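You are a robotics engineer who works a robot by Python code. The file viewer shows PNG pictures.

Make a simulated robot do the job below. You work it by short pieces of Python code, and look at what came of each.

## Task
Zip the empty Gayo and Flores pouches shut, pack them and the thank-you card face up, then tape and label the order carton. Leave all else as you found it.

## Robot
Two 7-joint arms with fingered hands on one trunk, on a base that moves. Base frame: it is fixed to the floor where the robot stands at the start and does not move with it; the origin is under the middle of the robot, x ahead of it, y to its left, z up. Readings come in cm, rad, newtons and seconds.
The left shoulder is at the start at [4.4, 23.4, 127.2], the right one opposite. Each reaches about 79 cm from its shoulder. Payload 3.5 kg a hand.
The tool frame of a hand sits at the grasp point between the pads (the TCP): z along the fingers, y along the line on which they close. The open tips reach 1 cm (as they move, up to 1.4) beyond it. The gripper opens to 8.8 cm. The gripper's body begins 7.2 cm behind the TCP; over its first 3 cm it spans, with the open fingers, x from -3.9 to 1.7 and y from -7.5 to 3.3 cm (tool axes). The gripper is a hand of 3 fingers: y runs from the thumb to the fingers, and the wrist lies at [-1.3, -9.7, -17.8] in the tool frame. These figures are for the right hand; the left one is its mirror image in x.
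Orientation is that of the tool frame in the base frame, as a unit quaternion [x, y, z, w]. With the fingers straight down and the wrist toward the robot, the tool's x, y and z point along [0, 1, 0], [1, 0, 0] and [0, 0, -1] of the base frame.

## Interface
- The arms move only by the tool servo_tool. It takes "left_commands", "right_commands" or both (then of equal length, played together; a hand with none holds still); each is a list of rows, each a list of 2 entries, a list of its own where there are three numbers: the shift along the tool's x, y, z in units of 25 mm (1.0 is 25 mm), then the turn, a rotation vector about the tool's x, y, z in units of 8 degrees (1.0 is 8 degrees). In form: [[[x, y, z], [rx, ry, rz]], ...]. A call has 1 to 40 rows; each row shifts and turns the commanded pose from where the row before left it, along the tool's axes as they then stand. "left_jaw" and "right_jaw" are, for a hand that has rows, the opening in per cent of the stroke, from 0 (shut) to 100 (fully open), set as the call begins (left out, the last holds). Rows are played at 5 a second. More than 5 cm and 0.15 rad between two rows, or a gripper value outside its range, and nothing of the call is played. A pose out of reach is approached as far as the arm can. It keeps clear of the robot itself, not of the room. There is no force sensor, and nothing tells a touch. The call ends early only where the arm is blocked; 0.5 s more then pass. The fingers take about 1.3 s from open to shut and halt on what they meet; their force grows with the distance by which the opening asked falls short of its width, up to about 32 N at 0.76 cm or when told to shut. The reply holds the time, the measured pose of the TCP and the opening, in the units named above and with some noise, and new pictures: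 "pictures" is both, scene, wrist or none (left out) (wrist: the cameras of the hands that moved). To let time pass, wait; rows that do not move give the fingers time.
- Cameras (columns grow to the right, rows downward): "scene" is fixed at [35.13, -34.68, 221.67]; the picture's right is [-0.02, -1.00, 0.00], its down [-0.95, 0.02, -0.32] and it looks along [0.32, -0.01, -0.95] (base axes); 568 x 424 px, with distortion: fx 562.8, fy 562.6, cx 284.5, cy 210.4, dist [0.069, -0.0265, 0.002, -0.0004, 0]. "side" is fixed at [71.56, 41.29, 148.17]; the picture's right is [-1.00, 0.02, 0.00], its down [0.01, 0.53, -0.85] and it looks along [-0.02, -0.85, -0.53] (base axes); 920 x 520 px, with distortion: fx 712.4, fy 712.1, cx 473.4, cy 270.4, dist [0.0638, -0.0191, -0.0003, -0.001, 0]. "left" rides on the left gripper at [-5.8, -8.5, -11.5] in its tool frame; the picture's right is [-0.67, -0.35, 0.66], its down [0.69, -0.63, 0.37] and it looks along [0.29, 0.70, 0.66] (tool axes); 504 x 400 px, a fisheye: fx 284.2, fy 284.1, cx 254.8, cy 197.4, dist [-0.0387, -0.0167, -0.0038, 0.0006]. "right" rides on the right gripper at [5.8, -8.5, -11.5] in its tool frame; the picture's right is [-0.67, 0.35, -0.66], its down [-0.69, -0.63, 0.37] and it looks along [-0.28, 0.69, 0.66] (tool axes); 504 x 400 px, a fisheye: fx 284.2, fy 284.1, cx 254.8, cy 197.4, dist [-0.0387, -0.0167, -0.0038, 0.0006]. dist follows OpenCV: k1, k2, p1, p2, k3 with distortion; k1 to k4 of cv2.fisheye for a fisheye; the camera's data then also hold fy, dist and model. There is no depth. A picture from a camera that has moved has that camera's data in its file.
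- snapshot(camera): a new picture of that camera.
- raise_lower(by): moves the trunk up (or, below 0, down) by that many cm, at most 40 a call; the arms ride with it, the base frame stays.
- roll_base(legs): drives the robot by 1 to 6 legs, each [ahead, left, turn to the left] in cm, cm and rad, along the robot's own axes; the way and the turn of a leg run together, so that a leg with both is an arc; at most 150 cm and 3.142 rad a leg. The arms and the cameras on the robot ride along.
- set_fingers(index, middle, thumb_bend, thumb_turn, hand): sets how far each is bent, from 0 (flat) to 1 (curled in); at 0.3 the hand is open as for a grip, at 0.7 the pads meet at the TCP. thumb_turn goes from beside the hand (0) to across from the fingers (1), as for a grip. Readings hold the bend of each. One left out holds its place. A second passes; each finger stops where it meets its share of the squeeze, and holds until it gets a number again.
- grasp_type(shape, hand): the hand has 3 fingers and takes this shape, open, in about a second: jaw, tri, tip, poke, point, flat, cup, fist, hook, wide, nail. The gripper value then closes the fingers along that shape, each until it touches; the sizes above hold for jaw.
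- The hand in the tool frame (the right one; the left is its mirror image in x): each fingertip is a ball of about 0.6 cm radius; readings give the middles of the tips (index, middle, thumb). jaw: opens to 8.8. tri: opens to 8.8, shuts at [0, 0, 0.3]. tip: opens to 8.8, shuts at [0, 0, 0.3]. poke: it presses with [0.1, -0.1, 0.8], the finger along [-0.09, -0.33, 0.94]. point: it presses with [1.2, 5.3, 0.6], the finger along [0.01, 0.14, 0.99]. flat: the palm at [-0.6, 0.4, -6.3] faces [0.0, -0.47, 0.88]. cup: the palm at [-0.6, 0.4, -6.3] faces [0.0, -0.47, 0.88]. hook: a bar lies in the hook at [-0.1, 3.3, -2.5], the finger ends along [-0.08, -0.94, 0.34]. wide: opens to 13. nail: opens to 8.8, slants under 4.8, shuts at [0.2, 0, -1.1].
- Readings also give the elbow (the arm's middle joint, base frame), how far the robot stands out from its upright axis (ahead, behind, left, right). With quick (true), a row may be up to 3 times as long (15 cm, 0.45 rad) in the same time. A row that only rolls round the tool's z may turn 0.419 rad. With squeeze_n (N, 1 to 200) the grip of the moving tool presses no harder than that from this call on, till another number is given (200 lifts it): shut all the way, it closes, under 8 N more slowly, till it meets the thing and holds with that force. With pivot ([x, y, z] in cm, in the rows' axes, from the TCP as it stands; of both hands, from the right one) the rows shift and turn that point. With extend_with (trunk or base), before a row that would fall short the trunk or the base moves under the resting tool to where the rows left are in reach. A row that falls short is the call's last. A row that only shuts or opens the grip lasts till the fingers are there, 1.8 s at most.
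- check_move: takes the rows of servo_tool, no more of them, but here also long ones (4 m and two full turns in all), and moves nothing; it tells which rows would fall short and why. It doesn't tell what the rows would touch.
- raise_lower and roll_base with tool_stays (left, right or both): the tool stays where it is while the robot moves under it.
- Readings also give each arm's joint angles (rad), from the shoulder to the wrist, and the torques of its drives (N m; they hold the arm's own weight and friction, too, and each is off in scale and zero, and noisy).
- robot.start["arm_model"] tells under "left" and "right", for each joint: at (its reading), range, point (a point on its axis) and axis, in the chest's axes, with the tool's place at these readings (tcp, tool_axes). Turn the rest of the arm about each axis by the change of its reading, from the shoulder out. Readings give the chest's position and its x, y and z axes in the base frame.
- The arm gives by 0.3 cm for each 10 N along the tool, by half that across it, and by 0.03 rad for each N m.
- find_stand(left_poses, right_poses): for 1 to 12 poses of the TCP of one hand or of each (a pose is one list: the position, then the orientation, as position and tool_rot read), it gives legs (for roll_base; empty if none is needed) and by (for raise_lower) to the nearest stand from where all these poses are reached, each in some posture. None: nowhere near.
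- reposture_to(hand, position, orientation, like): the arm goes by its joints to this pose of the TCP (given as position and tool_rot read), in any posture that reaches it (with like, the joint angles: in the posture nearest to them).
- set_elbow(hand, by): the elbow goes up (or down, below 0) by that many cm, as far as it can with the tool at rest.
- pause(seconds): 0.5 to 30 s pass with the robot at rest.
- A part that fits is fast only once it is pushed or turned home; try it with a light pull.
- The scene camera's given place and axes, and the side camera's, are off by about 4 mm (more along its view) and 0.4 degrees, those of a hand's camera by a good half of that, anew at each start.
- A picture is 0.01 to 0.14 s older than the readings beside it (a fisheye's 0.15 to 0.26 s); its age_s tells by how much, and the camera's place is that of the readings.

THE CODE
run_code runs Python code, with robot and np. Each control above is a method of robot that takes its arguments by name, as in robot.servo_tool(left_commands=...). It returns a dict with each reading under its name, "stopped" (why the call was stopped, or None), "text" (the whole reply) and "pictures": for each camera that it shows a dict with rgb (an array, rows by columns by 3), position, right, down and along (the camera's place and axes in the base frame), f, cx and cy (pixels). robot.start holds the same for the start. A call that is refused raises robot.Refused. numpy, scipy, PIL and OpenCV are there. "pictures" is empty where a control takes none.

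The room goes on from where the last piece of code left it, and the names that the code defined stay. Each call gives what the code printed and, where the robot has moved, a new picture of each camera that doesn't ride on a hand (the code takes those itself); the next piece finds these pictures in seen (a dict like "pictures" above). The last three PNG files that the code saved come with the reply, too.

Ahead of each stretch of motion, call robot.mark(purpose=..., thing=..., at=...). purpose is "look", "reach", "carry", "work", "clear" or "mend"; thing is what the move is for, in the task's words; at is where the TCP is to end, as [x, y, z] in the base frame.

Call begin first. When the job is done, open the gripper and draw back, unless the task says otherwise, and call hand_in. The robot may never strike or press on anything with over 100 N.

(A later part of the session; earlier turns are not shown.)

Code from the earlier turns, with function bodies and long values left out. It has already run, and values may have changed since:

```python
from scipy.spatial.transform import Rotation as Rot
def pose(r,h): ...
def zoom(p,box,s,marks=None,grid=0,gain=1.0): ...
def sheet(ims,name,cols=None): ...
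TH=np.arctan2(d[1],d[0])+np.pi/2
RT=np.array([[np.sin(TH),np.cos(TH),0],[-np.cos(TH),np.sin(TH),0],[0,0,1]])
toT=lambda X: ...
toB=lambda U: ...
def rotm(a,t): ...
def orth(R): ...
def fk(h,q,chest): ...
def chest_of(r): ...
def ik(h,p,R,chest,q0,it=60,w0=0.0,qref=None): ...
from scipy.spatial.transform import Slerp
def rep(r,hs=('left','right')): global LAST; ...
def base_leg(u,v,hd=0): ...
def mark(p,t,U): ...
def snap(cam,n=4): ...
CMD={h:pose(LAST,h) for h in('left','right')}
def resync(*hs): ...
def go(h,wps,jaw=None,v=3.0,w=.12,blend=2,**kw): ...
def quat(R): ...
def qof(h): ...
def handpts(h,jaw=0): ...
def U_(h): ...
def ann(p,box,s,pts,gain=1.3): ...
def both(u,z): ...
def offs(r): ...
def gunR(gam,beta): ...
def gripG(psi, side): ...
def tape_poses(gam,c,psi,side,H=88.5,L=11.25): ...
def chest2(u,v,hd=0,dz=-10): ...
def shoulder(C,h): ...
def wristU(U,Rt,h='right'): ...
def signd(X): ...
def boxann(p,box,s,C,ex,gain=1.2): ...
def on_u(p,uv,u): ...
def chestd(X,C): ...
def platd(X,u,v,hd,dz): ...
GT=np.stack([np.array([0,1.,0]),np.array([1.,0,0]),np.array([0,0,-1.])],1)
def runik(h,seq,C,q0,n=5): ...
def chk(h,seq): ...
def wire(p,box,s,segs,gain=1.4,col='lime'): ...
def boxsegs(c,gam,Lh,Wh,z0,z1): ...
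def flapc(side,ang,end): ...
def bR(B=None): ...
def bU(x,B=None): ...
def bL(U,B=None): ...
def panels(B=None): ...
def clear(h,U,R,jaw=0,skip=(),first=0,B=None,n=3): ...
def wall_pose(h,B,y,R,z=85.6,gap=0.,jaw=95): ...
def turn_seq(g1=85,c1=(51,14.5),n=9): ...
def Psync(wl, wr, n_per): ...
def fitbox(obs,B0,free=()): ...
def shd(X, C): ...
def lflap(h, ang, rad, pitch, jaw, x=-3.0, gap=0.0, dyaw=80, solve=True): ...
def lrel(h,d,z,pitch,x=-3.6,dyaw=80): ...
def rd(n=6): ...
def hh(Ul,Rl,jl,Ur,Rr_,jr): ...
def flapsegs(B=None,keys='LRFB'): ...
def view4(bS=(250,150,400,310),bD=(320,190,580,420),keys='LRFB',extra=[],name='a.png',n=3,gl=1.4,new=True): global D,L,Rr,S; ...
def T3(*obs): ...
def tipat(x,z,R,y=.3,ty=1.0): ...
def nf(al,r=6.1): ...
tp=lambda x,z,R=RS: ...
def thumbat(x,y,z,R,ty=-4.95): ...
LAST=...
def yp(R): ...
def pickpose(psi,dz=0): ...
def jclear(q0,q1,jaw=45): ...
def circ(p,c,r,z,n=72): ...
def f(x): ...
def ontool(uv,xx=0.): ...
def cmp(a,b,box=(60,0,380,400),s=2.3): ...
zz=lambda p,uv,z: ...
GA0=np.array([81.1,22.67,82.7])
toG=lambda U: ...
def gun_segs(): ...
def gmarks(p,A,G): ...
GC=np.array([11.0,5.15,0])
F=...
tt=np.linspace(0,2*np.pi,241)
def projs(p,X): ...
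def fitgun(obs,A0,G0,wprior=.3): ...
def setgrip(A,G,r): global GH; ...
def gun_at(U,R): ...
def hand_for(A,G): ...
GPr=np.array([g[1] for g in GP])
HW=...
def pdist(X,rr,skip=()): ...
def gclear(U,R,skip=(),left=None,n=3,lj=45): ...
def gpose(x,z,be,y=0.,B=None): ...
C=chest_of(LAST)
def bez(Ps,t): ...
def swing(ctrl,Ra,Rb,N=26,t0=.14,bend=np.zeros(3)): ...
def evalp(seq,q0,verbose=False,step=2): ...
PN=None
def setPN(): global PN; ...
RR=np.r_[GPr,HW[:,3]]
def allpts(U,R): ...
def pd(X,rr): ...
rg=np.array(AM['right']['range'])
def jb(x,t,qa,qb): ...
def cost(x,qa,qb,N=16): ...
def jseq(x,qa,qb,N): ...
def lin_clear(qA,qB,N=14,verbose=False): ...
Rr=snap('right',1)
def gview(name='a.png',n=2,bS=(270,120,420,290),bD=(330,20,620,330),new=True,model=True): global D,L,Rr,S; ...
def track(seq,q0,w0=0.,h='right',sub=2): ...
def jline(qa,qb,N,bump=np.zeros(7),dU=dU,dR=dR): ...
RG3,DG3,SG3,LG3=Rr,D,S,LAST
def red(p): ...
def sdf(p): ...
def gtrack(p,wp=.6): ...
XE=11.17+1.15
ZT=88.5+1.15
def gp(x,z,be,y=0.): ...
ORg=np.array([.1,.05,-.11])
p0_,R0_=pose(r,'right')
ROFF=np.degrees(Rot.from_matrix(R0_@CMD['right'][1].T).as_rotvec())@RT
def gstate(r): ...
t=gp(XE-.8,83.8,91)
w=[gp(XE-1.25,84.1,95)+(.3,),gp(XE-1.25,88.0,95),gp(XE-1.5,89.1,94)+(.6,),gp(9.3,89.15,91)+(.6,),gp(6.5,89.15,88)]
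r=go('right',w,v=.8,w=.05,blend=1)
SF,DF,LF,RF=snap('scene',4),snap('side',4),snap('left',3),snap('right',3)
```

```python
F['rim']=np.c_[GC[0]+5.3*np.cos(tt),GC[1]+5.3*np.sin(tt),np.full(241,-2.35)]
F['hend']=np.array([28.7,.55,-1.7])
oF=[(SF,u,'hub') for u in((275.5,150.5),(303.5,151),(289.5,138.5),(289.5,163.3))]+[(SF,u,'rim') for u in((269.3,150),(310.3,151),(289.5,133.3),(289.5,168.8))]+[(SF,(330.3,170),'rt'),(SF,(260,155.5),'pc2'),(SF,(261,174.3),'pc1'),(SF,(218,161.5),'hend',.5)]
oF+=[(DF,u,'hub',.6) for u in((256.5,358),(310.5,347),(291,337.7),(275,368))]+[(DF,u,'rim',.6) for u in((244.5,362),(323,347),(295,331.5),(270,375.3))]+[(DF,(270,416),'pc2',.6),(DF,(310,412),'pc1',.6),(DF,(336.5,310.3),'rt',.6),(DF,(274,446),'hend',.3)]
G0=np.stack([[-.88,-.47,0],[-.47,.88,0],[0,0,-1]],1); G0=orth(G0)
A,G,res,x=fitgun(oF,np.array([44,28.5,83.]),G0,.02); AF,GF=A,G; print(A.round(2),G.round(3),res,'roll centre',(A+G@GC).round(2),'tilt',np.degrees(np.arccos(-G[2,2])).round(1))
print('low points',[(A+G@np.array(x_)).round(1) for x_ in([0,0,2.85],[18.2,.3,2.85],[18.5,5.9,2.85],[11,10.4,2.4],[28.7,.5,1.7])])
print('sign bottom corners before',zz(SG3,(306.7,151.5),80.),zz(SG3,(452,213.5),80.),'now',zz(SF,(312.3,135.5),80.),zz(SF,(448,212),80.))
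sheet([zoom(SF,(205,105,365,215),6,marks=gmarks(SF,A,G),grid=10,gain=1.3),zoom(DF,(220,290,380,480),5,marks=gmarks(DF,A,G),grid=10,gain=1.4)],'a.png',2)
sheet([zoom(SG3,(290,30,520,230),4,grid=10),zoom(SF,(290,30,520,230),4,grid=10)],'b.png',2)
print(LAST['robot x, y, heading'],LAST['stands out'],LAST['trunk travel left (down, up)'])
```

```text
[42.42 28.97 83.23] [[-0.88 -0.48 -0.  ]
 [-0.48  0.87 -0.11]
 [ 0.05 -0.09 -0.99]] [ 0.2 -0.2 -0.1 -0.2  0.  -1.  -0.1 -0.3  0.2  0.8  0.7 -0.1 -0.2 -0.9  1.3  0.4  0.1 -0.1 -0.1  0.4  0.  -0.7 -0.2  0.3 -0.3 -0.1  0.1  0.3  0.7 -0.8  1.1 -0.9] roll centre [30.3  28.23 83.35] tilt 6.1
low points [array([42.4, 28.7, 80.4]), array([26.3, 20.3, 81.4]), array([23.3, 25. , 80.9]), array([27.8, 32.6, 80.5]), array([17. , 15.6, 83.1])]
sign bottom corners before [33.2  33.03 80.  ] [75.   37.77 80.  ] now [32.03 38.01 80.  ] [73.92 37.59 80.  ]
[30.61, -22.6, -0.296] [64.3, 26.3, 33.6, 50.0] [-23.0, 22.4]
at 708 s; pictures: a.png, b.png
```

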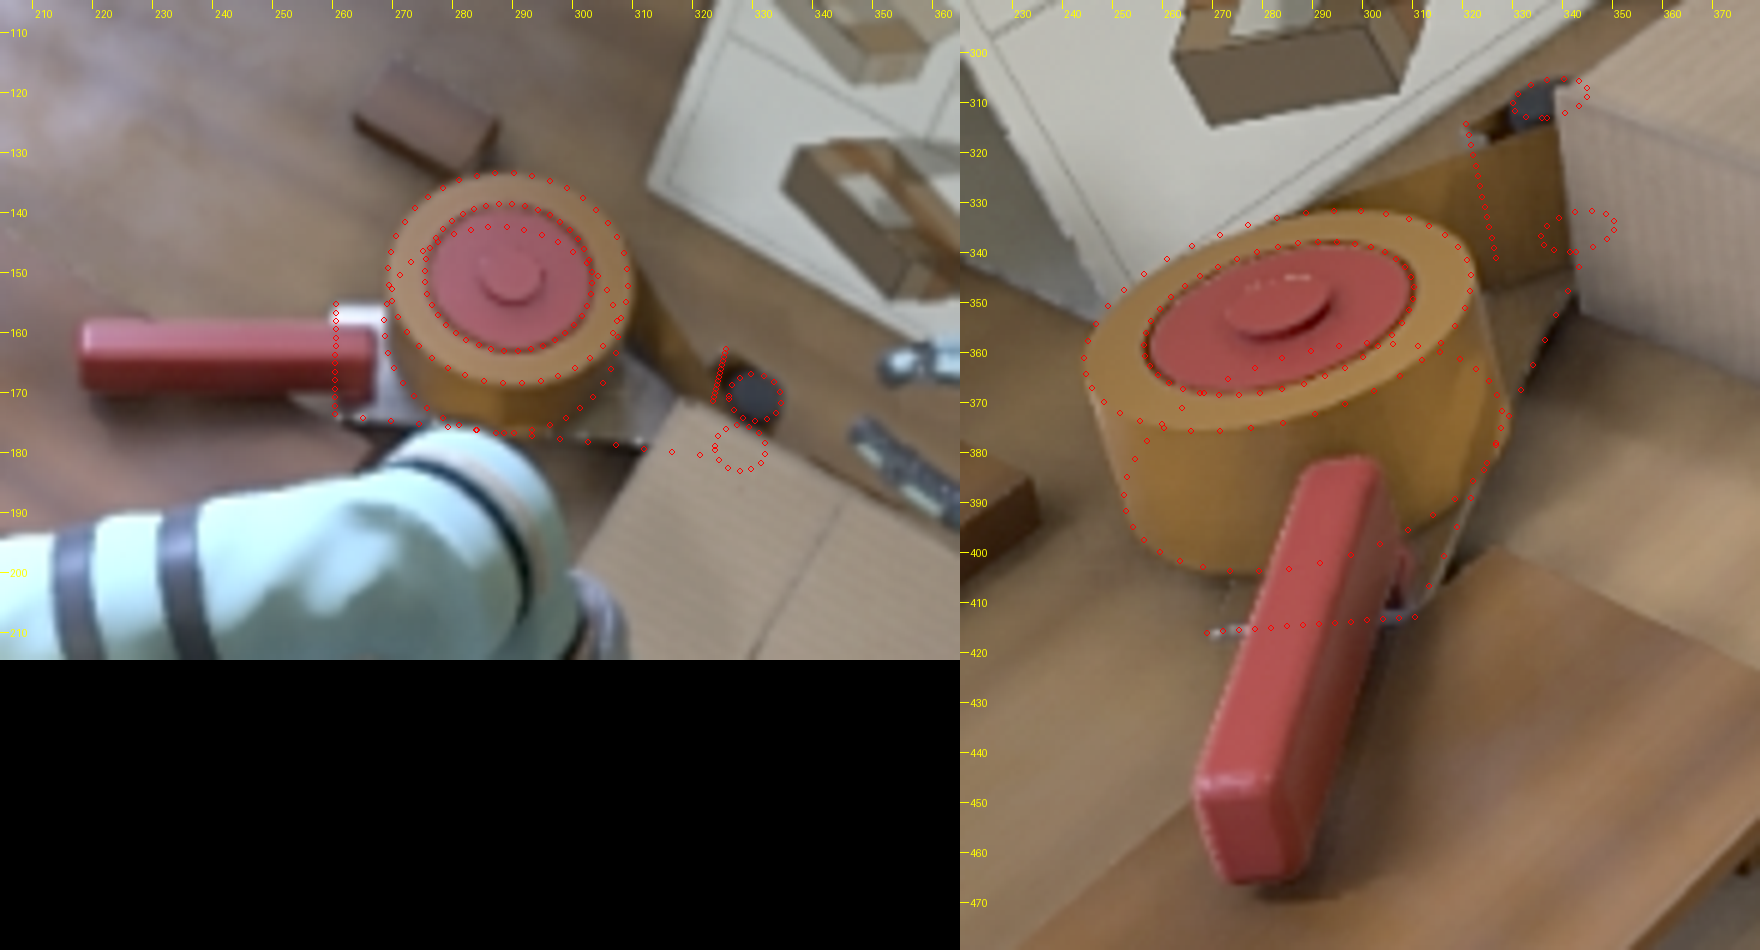

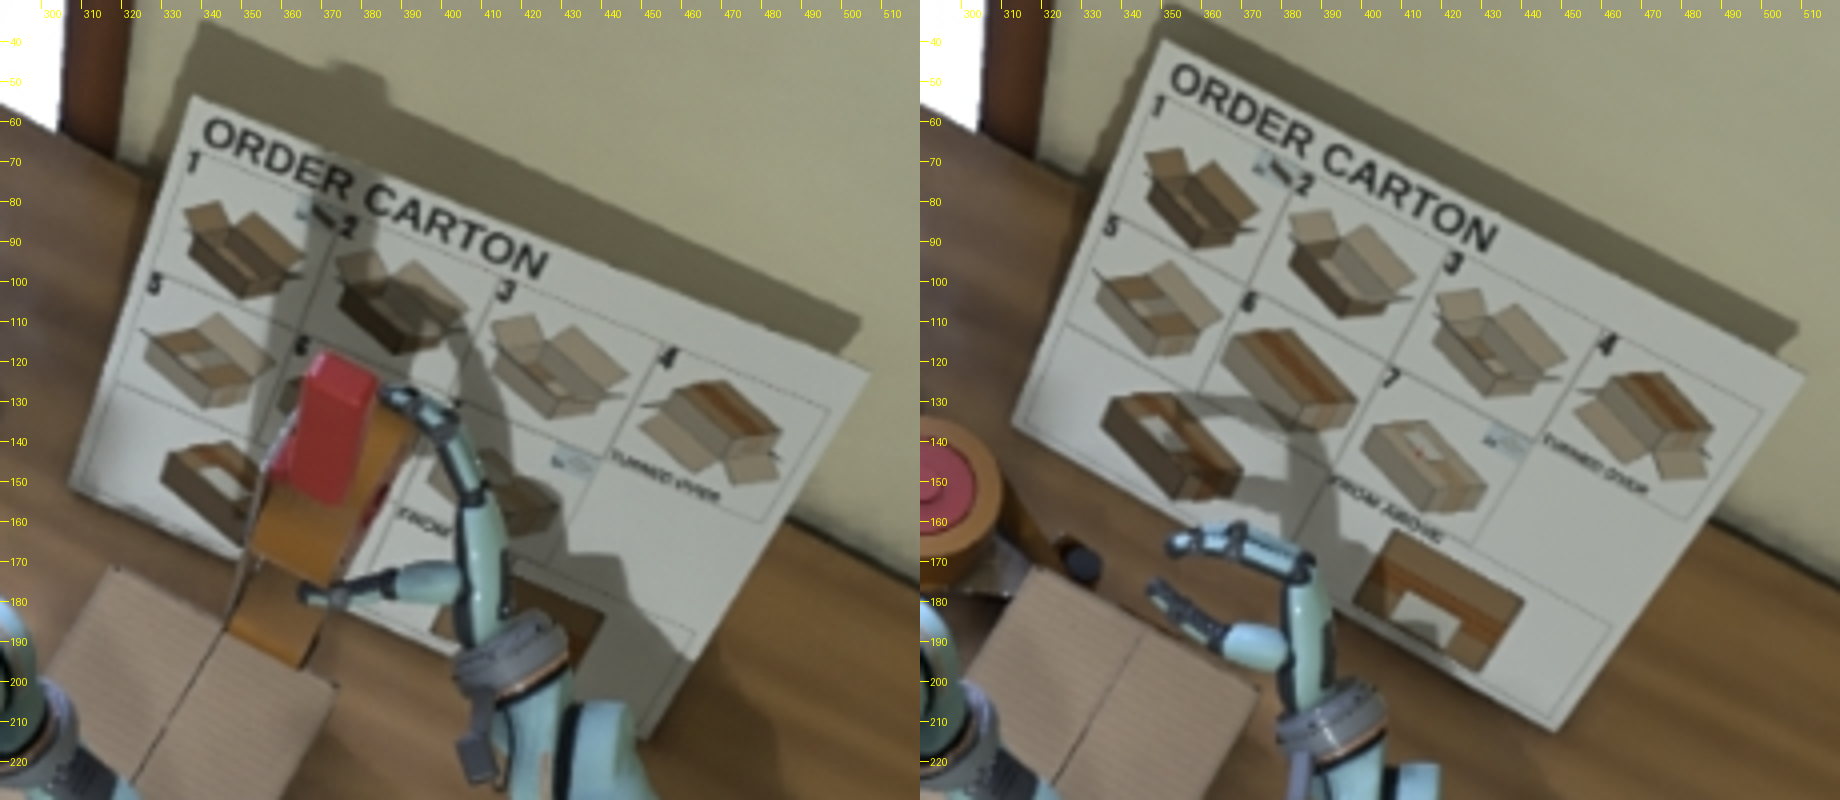

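```python
_panels0=panels
def panels(B=None):
    o=_panels0(B); o['sign']=(np.array([32,38.,80]),np.array([41.9,-.4,0]),np.array([.15,15.1,26])); return o
setPN(); ks=PN[0]
print('block',[zz(SF,u,81.9) for u in((263.5,124),(280,134),(287.5,124.5),(271,115))])
def gripRel(psi,pitch,yoff,depth,xoff=.1):
    # tool pose in the gun frame; depth = TCP below the roll's face
    Rg=gripG(psi,-1); yh=Rg[:,1]; xh=Rg[:,0]; Rg=Rg@rotm([1,0,0],np.radians(pitch-90))
    return GC+[0,0,-2.35+depth]-yoff*yh+xoff*xh,Rg
pg,Rg=gripRel(35,99,1.45,2.2); print('fingers deeper?',(Rg@[0,1,0]).round(2))
Upk2,Rpk2=AF+GF@pg,RT@GF@Rg; print(Upk2.round(1),yp(Rpk2))
GHp=(-pg@Rg,Rg.T); GH=GHp
UL=toT(CMD['left'][0]); RL=CMD['left'][1]
poses={'pick':(Upk2,Rpk2),'far':gpose(XE,83.8,93),'mid':gpose(0,ZT,85),'near':gpose(-XE,83.5,43),'cut':gpose(-XE-.8,83.5,72),'home':hand_for(GA0,GT)}
Cn=chest2(53.46,-35.25,16.3,-10); print('model chest',toT(Cn[0]).round(1),'real',toT(C[0]).round(1))
for u,v,hd,dz in((53.46,-35.25,16.3,-10),(53.46,-35.25,32,-10),(53.46,-35.25,38,-10),(48,-35,25,-10),(48,-35,30,-10),(45,-35,22,-10),(50,-35,30,-15),(46,-36,26,-14),(44,-35,28,-10)):
    Cx=chest2(u,v,hd,dz); sR,sL=shoulder(Cx,'right'),shoulder(Cx,'left')
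    X=allpts(*poses['near'])
    print((u,v,hd,dz),{k:round(float(np.linalg.norm(wristU(U,RT.T@R)-sR)),1) for k,(U,R) in poses.items()},'L',np.linalg.norm(wristU(UL,RT.T@RL,'left')-sL).round(1),'chest',min(chestd(x_,Cx)-r_ for x_,r_ in zip(X,RR)).round(1),'plat',min(platd(x_[None],u,v,hd,dz)-r_ for x_,r_ in zip(X,RR)).round(1))
```

```text
block [array([19.19, 33.09, 81.9 ]), array([24.66, 32.9 , 81.9 ]), array([24.89, 36.44, 81.9 ]), array([19.48, 36.53, 81.9 ])]
fingers deeper? [0.57 0.81 0.16]
[31.6 27.5 83.6] (np.float64(63.5), np.float64(101.5))
model chest [ 53.1 -33.9 115.3] real [ 53.3 -33.6 115.3]
(53.46, -35.25, 16.3, -10) {'pick': 64.3, 'far': 58.4, 'mid': 44.3, 'near': 38.3, 'cut': 37.7, 'home': 53.9} L 48.3 chest 8.6 plat 3.4
(53.46, -35.25, 32, -10) {'pick': 57.9, 'far': 53.5, 'mid': 39.4, 'near': 35.0, 'cut': 34.1, 'home': 49.5} L 54.3 chest 7.5 plat 5.2
(53.46, -35.25, 38, -10) {'pick': 55.5, 'far': 52.0, 'mid': 37.9, 'near': 34.1, 'cut': 33.1, 'home': 48.3} L 56.5 chest 6.8 plat 6.9
(48, -35, 25, -10) {'pick': 57.6, 'far': 55.1, 'mid': 41.0, 'near': 35.9, 'cut': 35.1, 'home': 52.1} L 52.7 chest 5.7 plat 7.1
(48, -35, 30, -10) {'pick': 55.6, 'far': 53.7, 'mid': 39.7, 'near': 35.1, 'cut': 34.2, 'home': 51.0} L 54.5 chest 4.8 plat 6.3
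(45, -35, 22, -10) {'pick': 57.4, 'far': 56.0, 'mid': 41.9, 'near': 36.6, 'cut': 35.8, 'home': 53.7} L 52.5 chest 5.0 plat 6.7
(50, -35, 30, -15) {'pick': 54.1, 'far': 50.1, 'mid': 35.8, 'near': 30.0, 'cut': 29.2, 'home': 48.2} L 52.2 chest 3.9 plat 7.5
(46, -36, 26, -14) {'pick': 55.0, 'far': 52.8, 'mid': 38.7, 'near': 32.4, 'cut': 31.7, 'home': 51.5} L 53.0 chest 4.1 plat 9.4
(44, -35, 28, -10) {'pick': 54.6, 'far': 54.5, 'mid': 40.5, 'near': 35.8, 'cut': 34.9, 'home': 52.6} L 54.9 chest 3.3 plat 6.0
at 708 s; pictures: none, as the robot has not moved
```

```python
def armpts(h,q,Cx):
    p,R,Pj,_=fk(h,q,Cx); e,w=toT(Pj[3]),toT(Pj[5]); s=toT(Pj[1]); return np.vstack([np.linspace(s,e,6),np.linspace(e,w,8)]),np.r_[np.full(6,5.8),np.full(8,4.6)]
def leftpts(qL,Cx,U=None,R=None,jaw=45):
    U=toT(CMD['left'][0]) if U is None else U; R=CMD['left'][1] if R is None else R
    a,ra=armpts('left',qL,Cx); pl,rl=handpts('left',jaw); return np.vstack([a,U+pl@(RT.T@R).T]),np.r_[ra,rl]
def mind(A,ra,B_,rb): d=np.linalg.norm(A[:,None]-B_[None],axis=2)-ra[:,None]-rb[None]; return round(float(d.min()),1),tuple(int(i) for i in np.unravel_index(d.argmin(),d.shape))
def slerp_seq(a,b,N,ctrl=()):
    sl=Slerp([0,1],Rot.from_matrix([a[1],b[1]])); return [(bez([a[0],*ctrl,b[0]],t),sl(t).as_matrix()) for t in np.linspace(0,1,N+1)[1:]]
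C_old=C; cur=(toT(CMD['right'][0]),CMD['right'][1]); hov=(Upk2-8.5*GF[:,2],Rpk2); pre2=gpose(XE+1,92,93)
for st in((50,-35.25,27,-10),(48,-35.25,27,-10),(50,-35.25,27,-13)):
    C=chest2(*st); qL,e,_=ik('left',*CMD['left'],C,qof('left')); qR,e2,_=ik('right',*CMD['right'],C,qof('right')); print(st,'L',qL.round(2),round(e,2),'R',qR.round(2))
    Y,ry=leftpts(qL,C)
    seq=slerp_seq(cur,hov,14,([38,27,102],))+slerp_seq(hov,(Upk2,Rpk2),3)+slerp_seq((Upk2,Rpk2),hov,3)+slerp_seq(hov,pre2,14,([33,29,103],))
    w_,Q=track(seq,qR,.03); print('  err',round(w_,2),'maxstep',np.abs(np.diff(Q,axis=0)).max().round(2))
    for i in (3,7,10,13,16,19,23,27,30,33):
        U,R=seq[i]; a,ra=armpts('right',Q[i+1],C); Xh=U+HW[:,:3]@(RT.T@R).T
        print('   ',i,U.round(0),Q[i+1].round(2),a[5].round(0),'arm-left',mind(np.vstack([a,Xh]),np.r_[ra,HW[:,3]],Y,ry),'gun-left',mind(allpts(U,R)[:48],GPr,Y,ry) if i>=16 else '')
C=C_old
```

```text
(50, -35.25, 27, -10) L [ 1.29  0.03 -0.95  1.19  1.84 -1.47 -0.32] 0.0 R [ 0.56  1.2  -0.8   1.57 -1.96 -0.91 -1.59]
  err 3.68 maxstep 0.21
    3 [ 43.  27. 101.] [ 1.04  1.33 -1.23  1.6  -2.26 -0.55 -1.53] [ 84.   7. 113.] arm-left (8.8, (21, 27)) gun-left 
    7 [38. 27. 99.] [ 1.76  1.16 -2.01  1.48 -2.51 -0.44 -1.22] [ 74.  11. 123.] arm-left (7.5, (30, 28)) gun-left 
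    10 [35. 28. 96.] [ 2.03  0.79 -2.47  1.26 -2.53 -0.55 -0.95] [ 63.  10. 127.] arm-left (5.0, (30, 29)) gun-left 
    13 [32. 28. 92.] [ 1.98  0.47 -2.54  0.9  -2.83 -0.79 -0.46] [ 54.   8. 124.] arm-left (4.8, (30, 29)) gun-left 
    16 [32. 28. 84.] [ 1.81  0.4  -2.54  0.82 -2.83 -0.67 -0.56] [ 53.   9. 118.] arm-left (2.3, (10, 29)) gun-left (18.6, (27, 23))
    19 [32. 28. 92.] [ 1.98  0.47 -2.54  0.9  -2.83 -0.79 -0.46] [ 54.   8. 124.] arm-left (4.8, (30, 29)) gun-left (15.0, (27, 28))
    23 [34. 29. 97.] [ 1.98  0.82 -2.38  1.19 -2.55 -0.6  -0.87] [ 64.  10. 126.] arm-left (6.5, (30, 29)) gun-left (12.6, (29, 29))
    27 [ 38.  30. 101.] [ 1.72  1.13 -2.02  1.34 -2.23 -0.6  -1.24] [ 74.  11. 122.] arm-left (10.6, (30, 28)) gun-left (11.9, (43, 29))
    30 [ 42.  32. 102.] [ 1.43  1.25 -1.75  1.37 -1.94 -0.79 -1.39] [ 79.  10. 117.] arm-left (12.8, (21, 27)) gun-left (12.9, (43, 29))
    33 [ 48.  33. 102.] [ 1.16  1.26 -1.55  1.3  -1.68 -1.09 -1.33] [ 81.   9. 113.] arm-left (14.8, (21, 27)) gun-left (15.4, (47, 27))
(48, -35.25, 27, -10) L [ 1.3  -0.02 -0.96  1.16  1.81 -1.45 -0.32] 0.0 R [ 0.53  1.24 -0.8   1.57 -1.96 -0.96 -1.55]
  err 4.43 maxstep 0.21
    3 [ 43.  27. 101.] [ 1.    1.37 -1.21  1.61 -2.28 -0.59 -1.49] [ 83.   7. 113.] arm-left (8.8, (21, 27)) gun-left 
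    7 [38. 27. 99.] [ 1.74  1.22 -1.99  1.5  -2.57 -0.46 -1.19] [ 74.  10. 123.] arm-left (7.5, (30, 28)) gun-left 
    10 [35. 28. 96.] [ 2.03  0.85 -2.46  1.31 -2.57 -0.54 -0.97] [ 63.  10. 128.] arm-left (5.0, (30, 29)) gun-left 
    13 [32. 28. 92.] [ 2.01  0.52 -2.54  0.99 -2.83 -0.75 -0.51] [ 53.   8. 125.] arm-left (4.8, (30, 29)) gun-left 
    16 [32. 28. 84.] [ 1.84  0.45 -2.54  0.93 -2.83 -0.62 -0.62] [ 53.   9. 119.] arm-left (2.4, (10, 29)) gun-left (18.6, (27, 23))
    19 [32. 28. 92.] [ 2.01  0.52 -2.54  0.99 -2.83 -0.75 -0.51] [ 53.   8. 125.] arm-left (4.8, (30, 29)) gun-left (15.0, (27, 28))
    23 [34. 29. 97.] [ 1.99  0.87 -2.39  1.24 -2.56 -0.6  -0.9 ] [ 63.  10. 127.] arm-left (6.5, (30, 29)) gun-left (12.6, (29, 29))
    27 [ 38.  30. 101.] [ 1.72  1.18 -2.03  1.37 -2.24 -0.63 -1.23] [ 73.  11. 122.] arm-left (10.6, (30, 28)) gun-left (11.9, (43, 29))
    30 [ 42.  32. 102.] [ 1.43  1.29 -1.77  1.38 -1.94 -0.84 -1.36] [ 78.   9. 118.] arm-left (12.8, (21, 27)) gun-left (12.9, (43, 29))
    33 [ 48.  33. 102.] [ 1.15  1.3  -1.57  1.3  -1.67 -1.14 -1.29] [ 80.   8. 113.] arm-left (14.8, (21, 27)) gun-left (15.4, (47, 27))
(50, -35.25, 27, -13) L [ 1.36  0.07 -0.94  1.28  1.87 -1.5  -0.23] 0.0 R [ 0.55  1.28 -0.73  1.68 -1.92 -0.85 -1.64]
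  err 5.0 maxstep 0.23
    3 [ 43.  27. 101.] [ 1.08  1.41 -1.19  1.68 -2.27 -0.49 -1.5 ] [ 84.   7. 112.] arm-left (8.8, (21, 27)) gun-left 
    7 [38. 27. 99.] [ 1.88  1.22 -2.06  1.55 -2.57 -0.42 -1.14] [ 75.  11. 122.] arm-left (7.5, (30, 28)) gun-left 
    10 [35. 28. 96.] [ 2.15  0.84 -2.5   1.33 -2.57 -0.55 -0.9 ] [ 63.  10. 127.] arm-left (5.0, (30, 29)) gun-left 
    13 [32. 28. 92.] [ 2.1   0.52 -2.54  1.   -2.83 -0.79 -0.44] [ 54.   8. 124.] arm-left (4.8, (30, 29)) gun-left 
    16 [32. 28. 84.] [ 1.95  0.46 -2.54  0.98 -2.83 -0.63 -0.56] [ 53.   9. 119.] arm-left (2.4, (10, 29)) gun-left (18.6, (27, 23))
    19 [32. 28. 92.] [ 2.1   0.52 -2.54  1.   -2.83 -0.79 -0.44] [ 54.   8. 124.] arm-left (4.8, (30, 29)) gun-left (15.0, (27, 28))
    23 [34. 29. 97.] [ 2.1   0.86 -2.42  1.26 -2.58 -0.6  -0.82] [ 64.  10. 126.] arm-left (6.5, (30, 29)) gun-left (12.6, (29, 29))
    27 [ 38.  30. 101.] [ 1.84  1.2  -2.06  1.42 -2.26 -0.57 -1.19] [ 74.  11. 121.] arm-left (10.6, (30, 28)) gun-left (11.9, (43, 29))
    30 [ 42.  32. 102.] [ 1.53  1.33 -1.77  1.46 -1.95 -0.74 -1.38] [ 80.  10. 116.] arm-left (12.8, (21, 27)) gun-left (12.9, (43, 29))
    33 [ 48.  33. 102.] [ 1.24  1.36 -1.57  1.42 -1.65 -1.05 -1.36] [ 82.   9. 112.] arm-left (14.8, (21, 27)) gun-left (15.4, (47, 27))
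at 708 s; pictures: none, as the robot has not moved
```

```python
def margin(Q): return np.minimum(Q-rg[:,0],rg[:,1]-Q).min(0).round(2)
for st in((50,-35.25,27,-10),(53.46,-35.25,30,-10),(53.46,-35.25,27,-14)):
  C=chest2(*st); qL,e,_=ik('left',*CMD['left'],C,qof('left')); qR,e2,_=ik('right',*CMD['right'],C,qof('right')); Y,ry=leftpts(qL,C)
  for psi,pit in((35,94),(45,97),(55,97),(55,100),(62,99)):
    pg,Rg=gripRel(psi,pit,1.45,2.2); Upk2,Rpk2=AF+GF@pg,RT@GF@Rg; GH=(-pg@Rg,Rg.T); hov=(Upk2-7*GF[:,2],Rpk2)
    seq=slerp_seq(cur,hov,10,([38,27,102],))+slerp_seq(hov,(Upk2,Rpk2),2)
    w_,Q=track(seq,qR,.03,sub=1); a,ra=armpts('right',Q[-1],C); Xh=Upk2+HW[:,:3]@(RT.T@Rpk2).T
    print(st,psi,pit,'err',round(w_,2),Q[-1].round(2),'min margin',margin(Q).min(),'arm-left',mind(np.vstack([a,Xh]),np.r_[ra,HW[:,3]],Y,ry))
C=C_old
```

```text
(50, -35.25, 27, -10) 35 94 err 1.35 [ 1.83  0.45 -2.54  0.95 -2.81 -0.51 -0.73] min margin 0.03 arm-left (3.2, (10, 29))
(50, -35.25, 27, -10) 45 97 err 0.0 [ 1.77  0.41 -2.54  0.76 -2.74 -0.77 -0.8 ] min margin 0.03 arm-left (3.4, (9, 29))
(50, -35.25, 27, -10) 55 97 err 0.0 [ 1.68  0.4  -2.44  0.58 -2.75 -0.97 -0.88] min margin 0.06 arm-left (3.3, (9, 28))
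(50, -35.25, 27, -10) 55 100 err 0.0 [ 1.66  0.35 -2.46  0.47 -2.76 -1.07 -0.79] min margin 0.06 arm-left (2.3, (9, 28))
(50, -35.25, 27, -10) 62 99 err 0.15 [ 1.55  0.28 -2.36  0.19 -2.75 -1.3  -0.83] min margin 0.07 arm-left (0.5, (8, 28))
(53.46, -35.25, 30, -10) 35 94 err 2.3 [ 1.81  0.44 -2.54  0.89 -2.83 -0.52 -0.64] min margin 0.03 arm-left (3.4, (10, 29))
(53.46, -35.25, 30, -10) 45 97 err 0.04 [ 1.74  0.4  -2.54  0.68 -2.75 -0.79 -0.72] min margin 0.03 arm-left (3.6, (9, 28))
(53.46, -35.25, 30, -10) 55 97 err 0.0 [ 1.64  0.37 -2.44  0.47 -2.74 -1.02 -0.81] min margin 0.08 arm-left (3.1, (9, 28))
(53.46, -35.25, 30, -10) 55 100 err 0.0 [ 1.57  0.28 -2.44  0.22 -2.75 -1.2  -0.68] min margin 0.07 arm-left (1.3, (9, 28))
(53.46, -35.25, 30, -10) 62 99 err 1.11 [ 1.62  0.36 -2.39  0.41 -2.78 -1.13 -0.85] min margin 0.07 arm-left (2.9, (9, 28))
(53.46, -35.25, 27, -14) 35 94 err 2.63 [ 1.97  0.43 -2.54  0.97 -2.83 -0.55 -0.59] min margin 0.03 arm-left (3.2, (10, 29))
(53.46, -35.25, 27, -14) 45 97 err 0.03 [ 1.9   0.4  -2.54  0.79 -2.77 -0.79 -0.68] min margin 0.03 arm-left (3.7, (9, 28))
(53.46, -35.25, 27, -14) 55 97 err 0.0 [ 1.82  0.39 -2.46  0.63 -2.75 -0.98 -0.79] min margin 0.08 arm-left (3.6, (9, 28))
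(53.46, -35.25, 27, -14) 55 100 err 0.0 [ 1.79  0.35 -2.47  0.52 -2.77 -1.08 -0.7 ] min margin 0.07 arm-left (2.7, (9, 28))
(53.46, -35.25, 27, -14) 62 99 err 0.0 [ 1.71  0.3  -2.39  0.32 -2.75 -1.27 -0.76] min margin 0.07 arm-left (1.9, (8, 28))
at 708 s; pictures: none, as the robot has not moved
```

```python
pg,Rg=gripRel(45,98,1.45,2.2); Upk2,Rpk2=AF+GF@pg,RT@GF@Rg; GH=(-pg@Rg,Rg.T); hov=(Upk2-7*GF[:,2],Rpk2)
wp=[gpose(XE+1,92,93),gpose(XE,83.8,93),gpose(11,ZT,95),gpose(0,ZT,80),gpose(-11,ZT,48),gpose(-XE,83.5,43),gpose(-XE-.8,83.5,72)]
def chain(a,ws,n=3):
    o=[]
    for b in ws: o+=slerp_seq(a,b,n); a=b
    return o
for st in((50,-35.25,27,-10),(46,-35,24,-10),(42,-35,22,-10),(44,-35,28,-5),(40,-34,22,-5),(38,-35,16,-10)):
    C=chest2(*st); qL,e,_=ik('left',*CMD['left'],C,qof('left')); qR,e2,_=ik('right',*CMD['right'],C,qof('right')); Y,ry=leftpts(qL,C)
    seq=slerp_seq(cur,hov,10,([38,27,102],))+slerp_seq(hov,(Upk2,Rpk2),2)
    w_,Q=track(seq,qR,.03,sub=1); a,ra=armpts('right',Q[-1],C)
    X=allpts(*wp[5])
    print(st,'L',qL.round(2),round(e,1),'| err',round(w_,2),Q[-1].round(2),margin(Q).min(),'arm-left',mind(a,ra,Y,ry)[0],'chest',min(chestd(x_,C)-r_ for x_,r_ in zip(X,RR)).round(1))
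    qf,e,Pj=ik('right',toB(Upk2),Rpk2,C,[1.4,.6,-1.7,.9,-.3,1.0,2.0],w0=.1); a,ra=armpts('right',qf,C)
    w_,Q=track(slerp_seq((Upk2,Rpk2),hov,2)+slerp_seq(hov,wp[0],10,([33,29,103],))+chain(wp[0],wp[1:]),qf,.03,sub=1)
    print('      flipped',qf.round(2),round(e,1),a[5].round(0),'arm-left',mind(a,ra,Y,ry)[0],'run err',round(w_,2),margin(Q),'far',Q[15].round(2),'near',Q[27].round(2))
C=C_old
```

```text
(50, -35.25, 27, -10) L [ 1.29  0.03 -0.95  1.19  1.84 -1.47 -0.32] 0.0 | err 0.02 [ 1.76  0.4  -2.54  0.73 -2.76 -0.79 -0.76] 0.03 arm-left 3.1 chest 6.5
      flipped [ 1.57  0.55 -1.84  0.74 -0.99  0.88  2.32] 0.0 [ 58.  10. 113.] arm-left 4.3 run err 0.0 [0.93 0.95 0.72 0.3  1.84 1.8  0.62] far [ 0.62  0.84 -0.54  1.   -0.1   1.07  1.46] near [-0.22  0.74 -0.32  2.05 -0.47  1.06  0.53]
(46, -35, 24, -10) L [ 1.29  0.01 -0.97  1.21  1.77 -1.43 -0.25] 0.0 | err 0.0 [ 1.8   0.44 -2.53  0.84 -2.75 -0.75 -0.85] 0.03 arm-left 3.1 chest 5.0
      flipped [ 1.59  0.6  -1.86  0.85 -0.98  0.85  2.31] 0.0 [ 58.  11. 114.] arm-left 4.4 run err 0.0 [0.93 1.   0.7  0.32 1.86 1.69 0.66] far [ 0.67  0.87 -0.65  0.94 -0.06  1.17  1.44] near [-0.22  0.86 -0.34  2.03 -0.4   1.16  0.45]
(42, -35, 22, -10) L [ 1.31 -0.06 -0.98  1.16  1.72 -1.39 -0.21] 0.0 | err 0.0 [ 1.82  0.49 -2.53  0.93 -2.75 -0.73 -0.93] 0.04 arm-left 3.0 chest 3.9
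      flipped [ 1.59  0.66 -1.87  0.94 -0.97  0.83  2.28] 0.0 [ 57.  11. 115.] arm-left 4.4 run err 0.0 [0.91 1.07 0.7  0.36 1.86 1.57 0.7 ] far [ 0.72  0.9  -0.76  0.86 -0.04  1.29  1.41] near [-0.23  0.99 -0.37  2.   -0.33  1.28  0.35]
(44, -35, 28, -5) L [ 1.25 -0.22 -0.97  0.85  1.74 -1.34 -0.53] 0.0 | err 0.0 [ 1.61  0.49 -2.51  0.78 -2.74 -0.72 -0.95] 0.05 arm-left 3.0 chest 4.7
      flipped [ 1.41  0.63 -1.83  0.79 -0.95  0.8   2.22] 0.0 [ 56.  10. 116.] arm-left 4.3 run err 0.0 [0.83 1.04 0.72 0.49 1.88 1.38 0.71] far [ 0.65  0.79 -0.72  0.58 -0.13  1.48  1.31] near [-0.29  0.86 -0.39  1.83 -0.42  1.37  0.26]
(40, -34, 22, -5) L [ 1.21 -0.16 -1.    0.98  1.65 -1.29 -0.36] 0.0 | err 0.0 [ 1.63  0.44 -2.5   0.79 -2.74 -0.74 -0.99] 0.06 arm-left 2.6 chest 3.7
      flipped [ 1.42  0.59 -1.81  0.8  -0.98  0.83  2.17] 0.0 [ 55.  10. 116.] arm-left 3.8 run err 0.0 [0.9  0.99 0.74 0.24 1.85 1.14 0.76] far [ 0.82  0.67 -0.84  0.28 -0.25  1.73  1.28] near [-0.23  0.91 -0.44  1.79 -0.46  1.47  0.27]
(38, -35, 16, -10) L [ 1.3  -0.03 -0.98  1.19  1.65 -1.35 -0.11] 0.0 | err 0.0 [ 1.79  0.43 -2.5   0.84 -2.76 -0.82 -0.93] 0.05 arm-left 1.7 chest 4.4
      flipped [ 1.57  0.59 -1.8   0.85 -1.02  0.92  2.17] 0.0 [ 56.   8. 114.] arm-left 2.9 run err 0.0 [1.01 0.99 0.76 0.44 1.82 1.37 0.8 ] far [ 0.88  0.78 -0.84  0.59 -0.18  1.49  1.43] near [-0.14  1.02 -0.4   1.92 -0.38  1.39  0.39]
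at 708 s; pictures: none, as the robot has not moved
```

```python
for psi,pit in((52,98),(62,98)):
  pg,Rg=gripRel(psi,pit,1.45,2.2); Upk2,Rpk2=AF+GF@pg,RT@GF@Rg; GH=(-pg@Rg,Rg.T); hov=(Upk2-7*GF[:,2],Rpk2)
  wp=[gpose(XE+1,92,93),gpose(XE,83.8,93),gpose(11,ZT,95),gpose(0,ZT,80),gpose(-11,ZT,48),gpose(-XE,83.5,43),gpose(-XE-.8,83.5,72)]
  for st in((46,-35,26,-10),(46,-35,31,-10),(42,-35,26,-10),(47,-35,32,-7),(49,-34,30,-10)):
    C=chest2(*st); qL,e,_=ik('left',*CMD['left'],C,qof('left')); qR,e2,_=ik('right',*CMD['right'],C,qof('right')); Y,ry=leftpts(qL,C)
    seq=slerp_seq(cur,hov,10,([38,27,102],))+slerp_seq(hov,(Upk2,Rpk2),2)
    w_,Q=track(seq,qR,.06,sub=1); a,ra=armpts('right',Q[-1],C); X=allpts(*wp[5])
    w2,Q2=track(slerp_seq((Upk2,Rpk2),hov,2)+slerp_seq(hov,wp[0],10,([33,29,103],))+chain(wp[0],wp[1:]),Q[-1],.06,sub=1)
    print(psi,st,'Lq4',qL[3].round(2),'err',round(w_,2),Q[-1].round(2),'mg',margin(Q[-2:]).min(),'arm-left',mind(a,ra,Y,ry)[0],'chest',min(chestd(x_,C)-r_ for x_,r_ in zip(X,RR)).round(1),'| run',round(w2,2),'far',Q2[15].round(2),'near',Q2[27].round(2))
C=C_old
```

```text
52 (46, -35, 26, -10) Lq4 1.16 err 0.0 [ 1.78  0.48 -2.53  0.83 -2.69 -0.83 -0.98] mg 0.03 arm-left 3.6 chest 4.6 | run 0.04 far [ 0.98  1.03 -1.52  0.9  -1.65 -1.54 -1.33] near [ 0.57  1.39 -1.5   2.06 -2.01 -1.53 -2.86]
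52 (46, -35, 31, -10) Lq4 1.01 err 0.12 [ 1.81  0.63 -2.54  1.01 -2.72 -0.72 -1.05] mg 0.03 arm-left 4.8 chest 3.6 | run 0.18 far [ 0.9   1.16 -1.51  1.01 -1.56 -1.58 -1.37] near [ 0.48  1.45 -1.51  2.09 -1.96 -1.61 -2.9 ]
52 (42, -35, 26, -10) Lq4 1.05 err 0.02 [ 1.81  0.59 -2.54  0.98 -2.7  -0.76 -1.09] mg 0.03 arm-left 3.9 chest 2.9 | run 0.12 far [ 0.94  1.07 -1.53  0.86 -1.62 -1.64 -1.23] near [ 0.52  1.47 -1.52  2.03 -2.   -1.68 -2.76]
52 (47, -35, 32, -7) Lq4 0.89 err 0.01 [ 1.67  0.56 -2.53  0.84 -2.68 -0.76 -1.04] mg 0.03 arm-left 4.2 chest 4.8 | run 0.09 far [ 0.83  1.03 -1.47  0.82 -1.59 -1.62 -1.31] near [ 0.43  1.34 -1.48  1.97 -1.97 -1.61 -2.89]
52 (49, -34, 30, -10) Lq4 1.18 err 0.11 [ 1.81  0.53 -2.54  0.93 -2.71 -0.73 -0.98] mg 0.03 arm-left 4.9 chest 4.4 | run 0.3 far [ 0.93  1.13 -1.49  1.07 -1.6  -1.49 -1.47] near [ 0.5   1.37 -1.46  2.11 -2.   -1.47 -2.97]
62 (46, -35, 26, -10) Lq4 1.16 err 0.0 [ 1.7   0.46 -2.46  0.66 -2.69 -1.03 -1.04] mg 0.1 arm-left 3.6 chest 4.6 | run 0.0 far [ 0.97  0.95 -1.49  0.73 -1.65 -1.69 -1.33] near [ 0.59  1.4  -1.49  2.04 -2.09 -1.52 -2.95]
62 (46, -35, 31, -10) Lq4 1.01 err 0.0 [ 1.75  0.62 -2.49  0.89 -2.7  -0.89 -1.14] mg 0.08 arm-left 4.9 chest 3.6 | run 0.55 far [ 0.9   1.09 -1.49  0.87 -1.57 -1.72 -1.39] near [ 0.47  1.47 -1.45  2.07 -2.05 -1.58 -2.97]
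62 (42, -35, 26, -10) Lq4 1.05 err 0.0 [ 1.75  0.58 -2.47  0.85 -2.71 -0.94 -1.16] mg 0.09 arm-left 4.0 chest 2.9 | run 0.0 far [ 0.94  0.98 -1.49  0.68 -1.61 -1.8  -1.23] near [ 0.54  1.48 -1.5   2.02 -2.07 -1.66 -2.87]
62 (47, -35, 32, -7) Lq4 0.89 err 0.0 [ 1.6   0.54 -2.46  0.68 -2.69 -0.96 -1.11] mg 0.11 arm-left 4.1 chest 4.8 | run 0.31 far [ 0.84  0.93 -1.44  0.62 -1.59 -1.79 -1.29] near [ 0.42  1.36 -1.43  1.96 -2.06 -1.58 -2.97]
62 (49, -34, 30, -10) Lq4 1.18 err 0.0 [ 1.75  0.52 -2.49  0.8  -2.69 -0.92 -1.07] mg 0.08 arm-left 5.0 chest 4.4 | run 1.22 far [ 0.93  1.06 -1.49  0.95 -1.61 -1.62 -1.5 ] near [ 0.33  1.36 -1.21  2.1  -2.18 -1.37 -2.97]
at 708 s; pictures: none, as the robot has not moved
```

```python
PSI=45; pg,Rg=gripRel(PSI,99,1.45,2.2); Upk2,Rpk2=AF+GF@pg,RT@GF@Rg; GH=(-pg@Rg,Rg.T)
ST=(47,-35.25,27.,-10); ST0=(53.46,-35.25,16.3)
def ride(U,R,a,b):
    Rz=rotm([0,0,1],np.radians(b[2]-a[2])); return Rz@(np.array(U)-[a[0],a[1],0])+[b[0],b[1],0],RT@Rz@RT.T@R
C=chest_of(LAST); qR=qof('right'); qL=qof('left'); Y,ry=leftpts(qL,C); HWs=HW.copy(); 
def handclear(q,Cx,Y,ry,jaw=20):
    p,R,Pj,_=fk('right',q,Cx); U=toT(p); ph,rh=handpts('right',jaw); Xh=U+ph@(RT.T@R).T; a,ra=armpts('right',q,Cx); X=np.vstack([Xh,a]); r_=np.r_[rh,ra]
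    d=pd(X,r_); return U.round(0),Xh[-2].round(0),ks[d.argmin()],d.min().round(1),'left',mind(X,r_,Y,ry)[0]
for hz,du in((13,0),(16,4)):
    hov=(Upk2+[du,-1,hz],Rpk2); ph=ride(*hov,ST,ST0)
    qf,e,_=ik('right',toB(ph[0]),ph[1],C,[1.6,.7,-1.7,1.0,-.9,.9,2.2],w0=.1); print(ph[0].round(1),yp(ph[1]),qf.round(2),round(e,2))
    for t in np.linspace(0,1,13): print('  ',round(t,2),handclear(qR+(qf-qR)*t,C,Y,ry))
```

```text
[49.9 28.5 96.6] (np.float64(62.8), np.float64(100.5)) [ 1.8   0.83 -1.79  1.12 -1.18  1.02  2.52] 0.0
   0.0 (array([ 49.,  26., 101.]), array([ 63.,  16., 100.]), 'disp', np.float64(6.0), 'left', 9.5)
   0.08 (array([ 48.,  28., 101.]), array([ 62.,  20., 103.]), 'wF', np.float64(6.0), 'left', 11.7)
   0.17 (array([ 47.,  31., 102.]), array([ 62.,  24., 105.]), 'wF', np.float64(5.9), 'left', 11.5)
   0.25 (array([ 46.,  33., 101.]), array([ 62.,  28., 105.]), 'wF', np.float64(6.1), 'left', 11.4)
   0.33 (array([ 46.,  36., 100.]), array([ 62.,  32., 104.]), 'fF', np.float64(6.4), 'left', 11.4)
   0.42 (array([46., 38., 98.]), array([ 62.,  34., 102.]), 'fF', np.float64(6.4), 'left', 11.7)
   0.5 (array([46., 39., 97.]), array([ 62.,  34., 100.]), 'sign', np.float64(6.1), 'left', 12.3)
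   0.58 (array([47., 39., 95.]), array([62., 33., 99.]), 'sign', np.float64(5.5), 'left', 13.2)
   0.67 (array([48., 38., 93.]), array([62., 30., 98.]), 'sign', np.float64(5.6), 'left', 14.0)
   0.75 (array([49., 36., 93.]), array([ 61.,  27., 100.]), 'sign', np.float64(6.8), 'left', 14.6)
   0.83 (array([50., 34., 93.]), array([ 59.,  24., 103.]), 'fB', np.float64(7.2), 'left', 13.1)
   0.92 (array([50., 31., 94.]), array([ 57.,  22., 107.]), 'fF', np.float64(6.5), 'left', 12.3)
   1.0 (array([50., 29., 97.]), array([ 54.,  21., 111.]), 'fF', np.float64(7.6), 'left', 12.3)
[53.8 27.8 99.6] (np.float64(62.8), np.float64(100.5)) [ 1.83  0.97 -1.77  1.25 -1.21  1.07  2.51] 0.0
   0.0 (array([ 49.,  26., 101.]), array([ 63.,  16., 100.]), 'disp', np.float64(6.0), 'left', 9.5)
   0.08 (array([ 48.,  28., 102.]), array([ 62.,  20., 104.]), 'wF', np.float64(6.5), 'left', 11.9)
   0.17 (array([ 47.,  31., 102.]), array([ 62.,  24., 106.]), 'wF', np.float64(6.9), 'left', 12.1)
   0.25 (array([ 47.,  33., 102.]), array([ 62.,  28., 107.]), 'wF', np.float64(7.4), 'left', 12.1)
   0.33 (array([ 47.,  36., 102.]), array([ 63.,  32., 106.]), 'wF', np.float64(8.0), 'left', 12.5)
   0.42 (array([ 47.,  38., 100.]), array([ 63.,  34., 104.]), 'sign', np.float64(7.8), 'left', 13.1)
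   0.5 (array([48., 39., 99.]), array([ 64.,  34., 102.]), 'sign', np.float64(7.1), 'left', 14.0)
   0.58 (array([49., 39., 97.]), array([ 64.,  33., 101.]), 'sign', np.float64(6.6), 'left', 15.0)
   0.67 (array([50., 38., 96.]), array([ 65.,  30., 101.]), 'sign', np.float64(7.0), 'left', 15.6)
   0.75 (array([52., 36., 96.]), array([ 64.,  27., 103.]), 'sign', np.float64(8.2), 'left', 15.3)
   0.83 (array([53., 34., 96.]), array([ 63.,  23., 106.]), 'fF', np.float64(9.1), 'left', 15.1)
   0.92 (array([54., 31., 97.]), array([ 60.,  21., 110.]), 'fF', np.float64(8.9), 'left', 15.6)
   1.0 (array([ 54.,  28., 100.]), array([ 58.,  20., 114.]), 'fF', np.float64(10.4), 'left', 15.1)
at 708 s; pictures: none, as the robot has not moved
```

```python
hov=(Upk2+[0,-.5,13],Rpk2); ph=ride(*hov,ST,ST0)
qf,e,_=ik('right',toB(ph[0]),ph[1],C,[1.6,.7,-1.7,1.0,-.9,.9,2.2],w0=.1)
mark('mend','tape gun',Upk2)
r=robot.reposture_to(hand='right',position=[float(x) for x in toB(ph[0])],orientation=quat(ph[1]),like=[float(x) for x in qf]); rep(r); CMD['right']=(toB(ph[0]),ph[1])
assert qof('right')[5]>.4
leg=base_leg(*ST[:3]); print(leg)
r=robot.roll_base(legs=[leg],tool_stays='left'); rep(r); print(r['robot x, y, heading'],toT(np.r_[r['robot x, y, heading'][:2],0]),np.degrees(r['robot x, y, heading'][2]-TH))
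print('left cmd',toT(CMD['left'][0]))
```

```text
t 711.6 stopped: None
  left tcp [48.77  9.2  89.37] z [ 0.01  0.   -1.  ] y [0.99 0.1  0.01] w 3.97 bend [0.52, 0.52, 0.51, 1.0] 
     q [ 1.16  0.38 -0.9   1.55  1.83 -1.48 -0.14] elb [ 18. -10. 102.]
  right tcp [49.95 29.06 96.54] z [ 0.11 -0.17 -0.98] y [-0.88  0.43 -0.18] w 0.0 bend [0.72, 0.72, 0.76, 1.0] 
     q [ 1.81  0.83 -1.8   1.11 -1.16  1.03  2.5 ] elb [ 76.   8. 122.]
[2.3729211922123032, 6.014276860238615, 0.18686302042162745]
t 714.0 stopped: None
  left tcp [49.02  9.27 89.43] z [ 0.01  0.   -1.  ] y [1.   0.1  0.01] w 4.05 bend [0.52, 0.52, 0.52, 1.0] 
     q [ 1.33 -0.02 -0.97  1.19  1.8  -1.45 -0.25] elb [ 20. -12. 104.]
  right tcp [31.91 27.32 96.61] z [ 0.14 -0.15 -0.98] y [-0.95  0.26 -0.18] w 0.0 bend [0.72, 0.72, 0.76, 1.0] 
     q [ 1.82  0.83 -1.8   1.11 -1.16  1.03  2.5 ] elb [ 61.  11. 122.]
[34.06, -17.02, -0.12] [ 46.9  -35.41   0.  ] 26.37759477707632
left cmd [48.66  9.25 88.95]
at 714 s; pictures: scene, side
```

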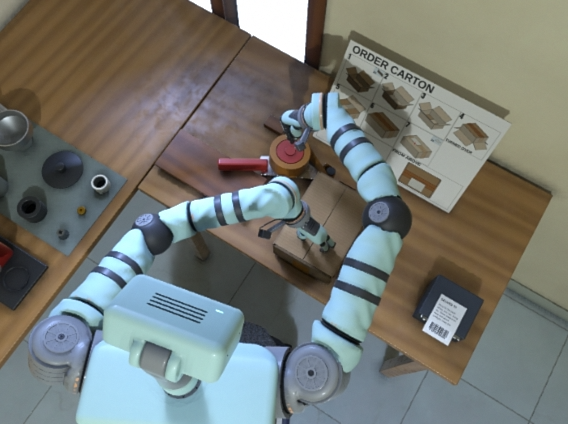

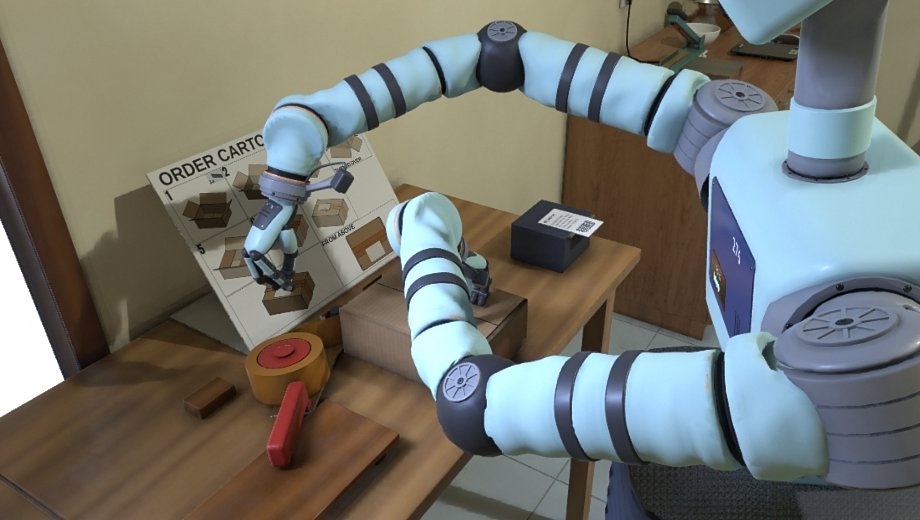

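```python
C=chest_of(LAST); resync('right'); pl_,Rl_=pose(LAST,'left'); CMD['left']=(pl_-[0,0,.42],CMD['left'][1])
r=robot.grasp_type(shape='wide',hand='right'); rep(r); print(r['right_fingertips'],r['left_joint torques'])
S,D,Rr,L=snap('scene',2),snap('side',2),snap('right',3),snap('left',2)
sheet([zoom(Rr,(0,0,504,400),2.3,marks=gmarks(Rr,AF,GF),grid=20,gain=1.3),zoom(L,(100,100,504,400),1.7,grid=20,gain=1.3)],'a.png',2)
```

```text
t 714.9 stopped: None
  left tcp [48.88  9.33 89.6 ] z [ 0. -0. -1.] y [1.   0.09 0.  ] w 3.87 bend [0.52, 0.52, 0.53, 1.0] 
     q [ 1.33 -0.01 -0.97  1.2   1.8  -1.45 -0.24] elb [ 20. -11. 104.]
  right tcp [32.02 27.42 96.53] z [ 0.14 -0.15 -0.98] y [-0.95  0.26 -0.18] w 12.62 bend [0.18, 0.16, 0.0, 1.0] 
     q [ 1.82  0.83 -1.8   1.12 -1.16  1.03  2.5 ] elb [ 61.  12. 123.]
[[0.53, 6.62, -0.88], [-1.0, 7.05, -0.98], [0.07, -6.86, -1.13]] [10.85, 0.47, 2.8, 1.91, -0.16, -0.13, 0.04]
at 715 s; pictures: scene, side, a.png
```

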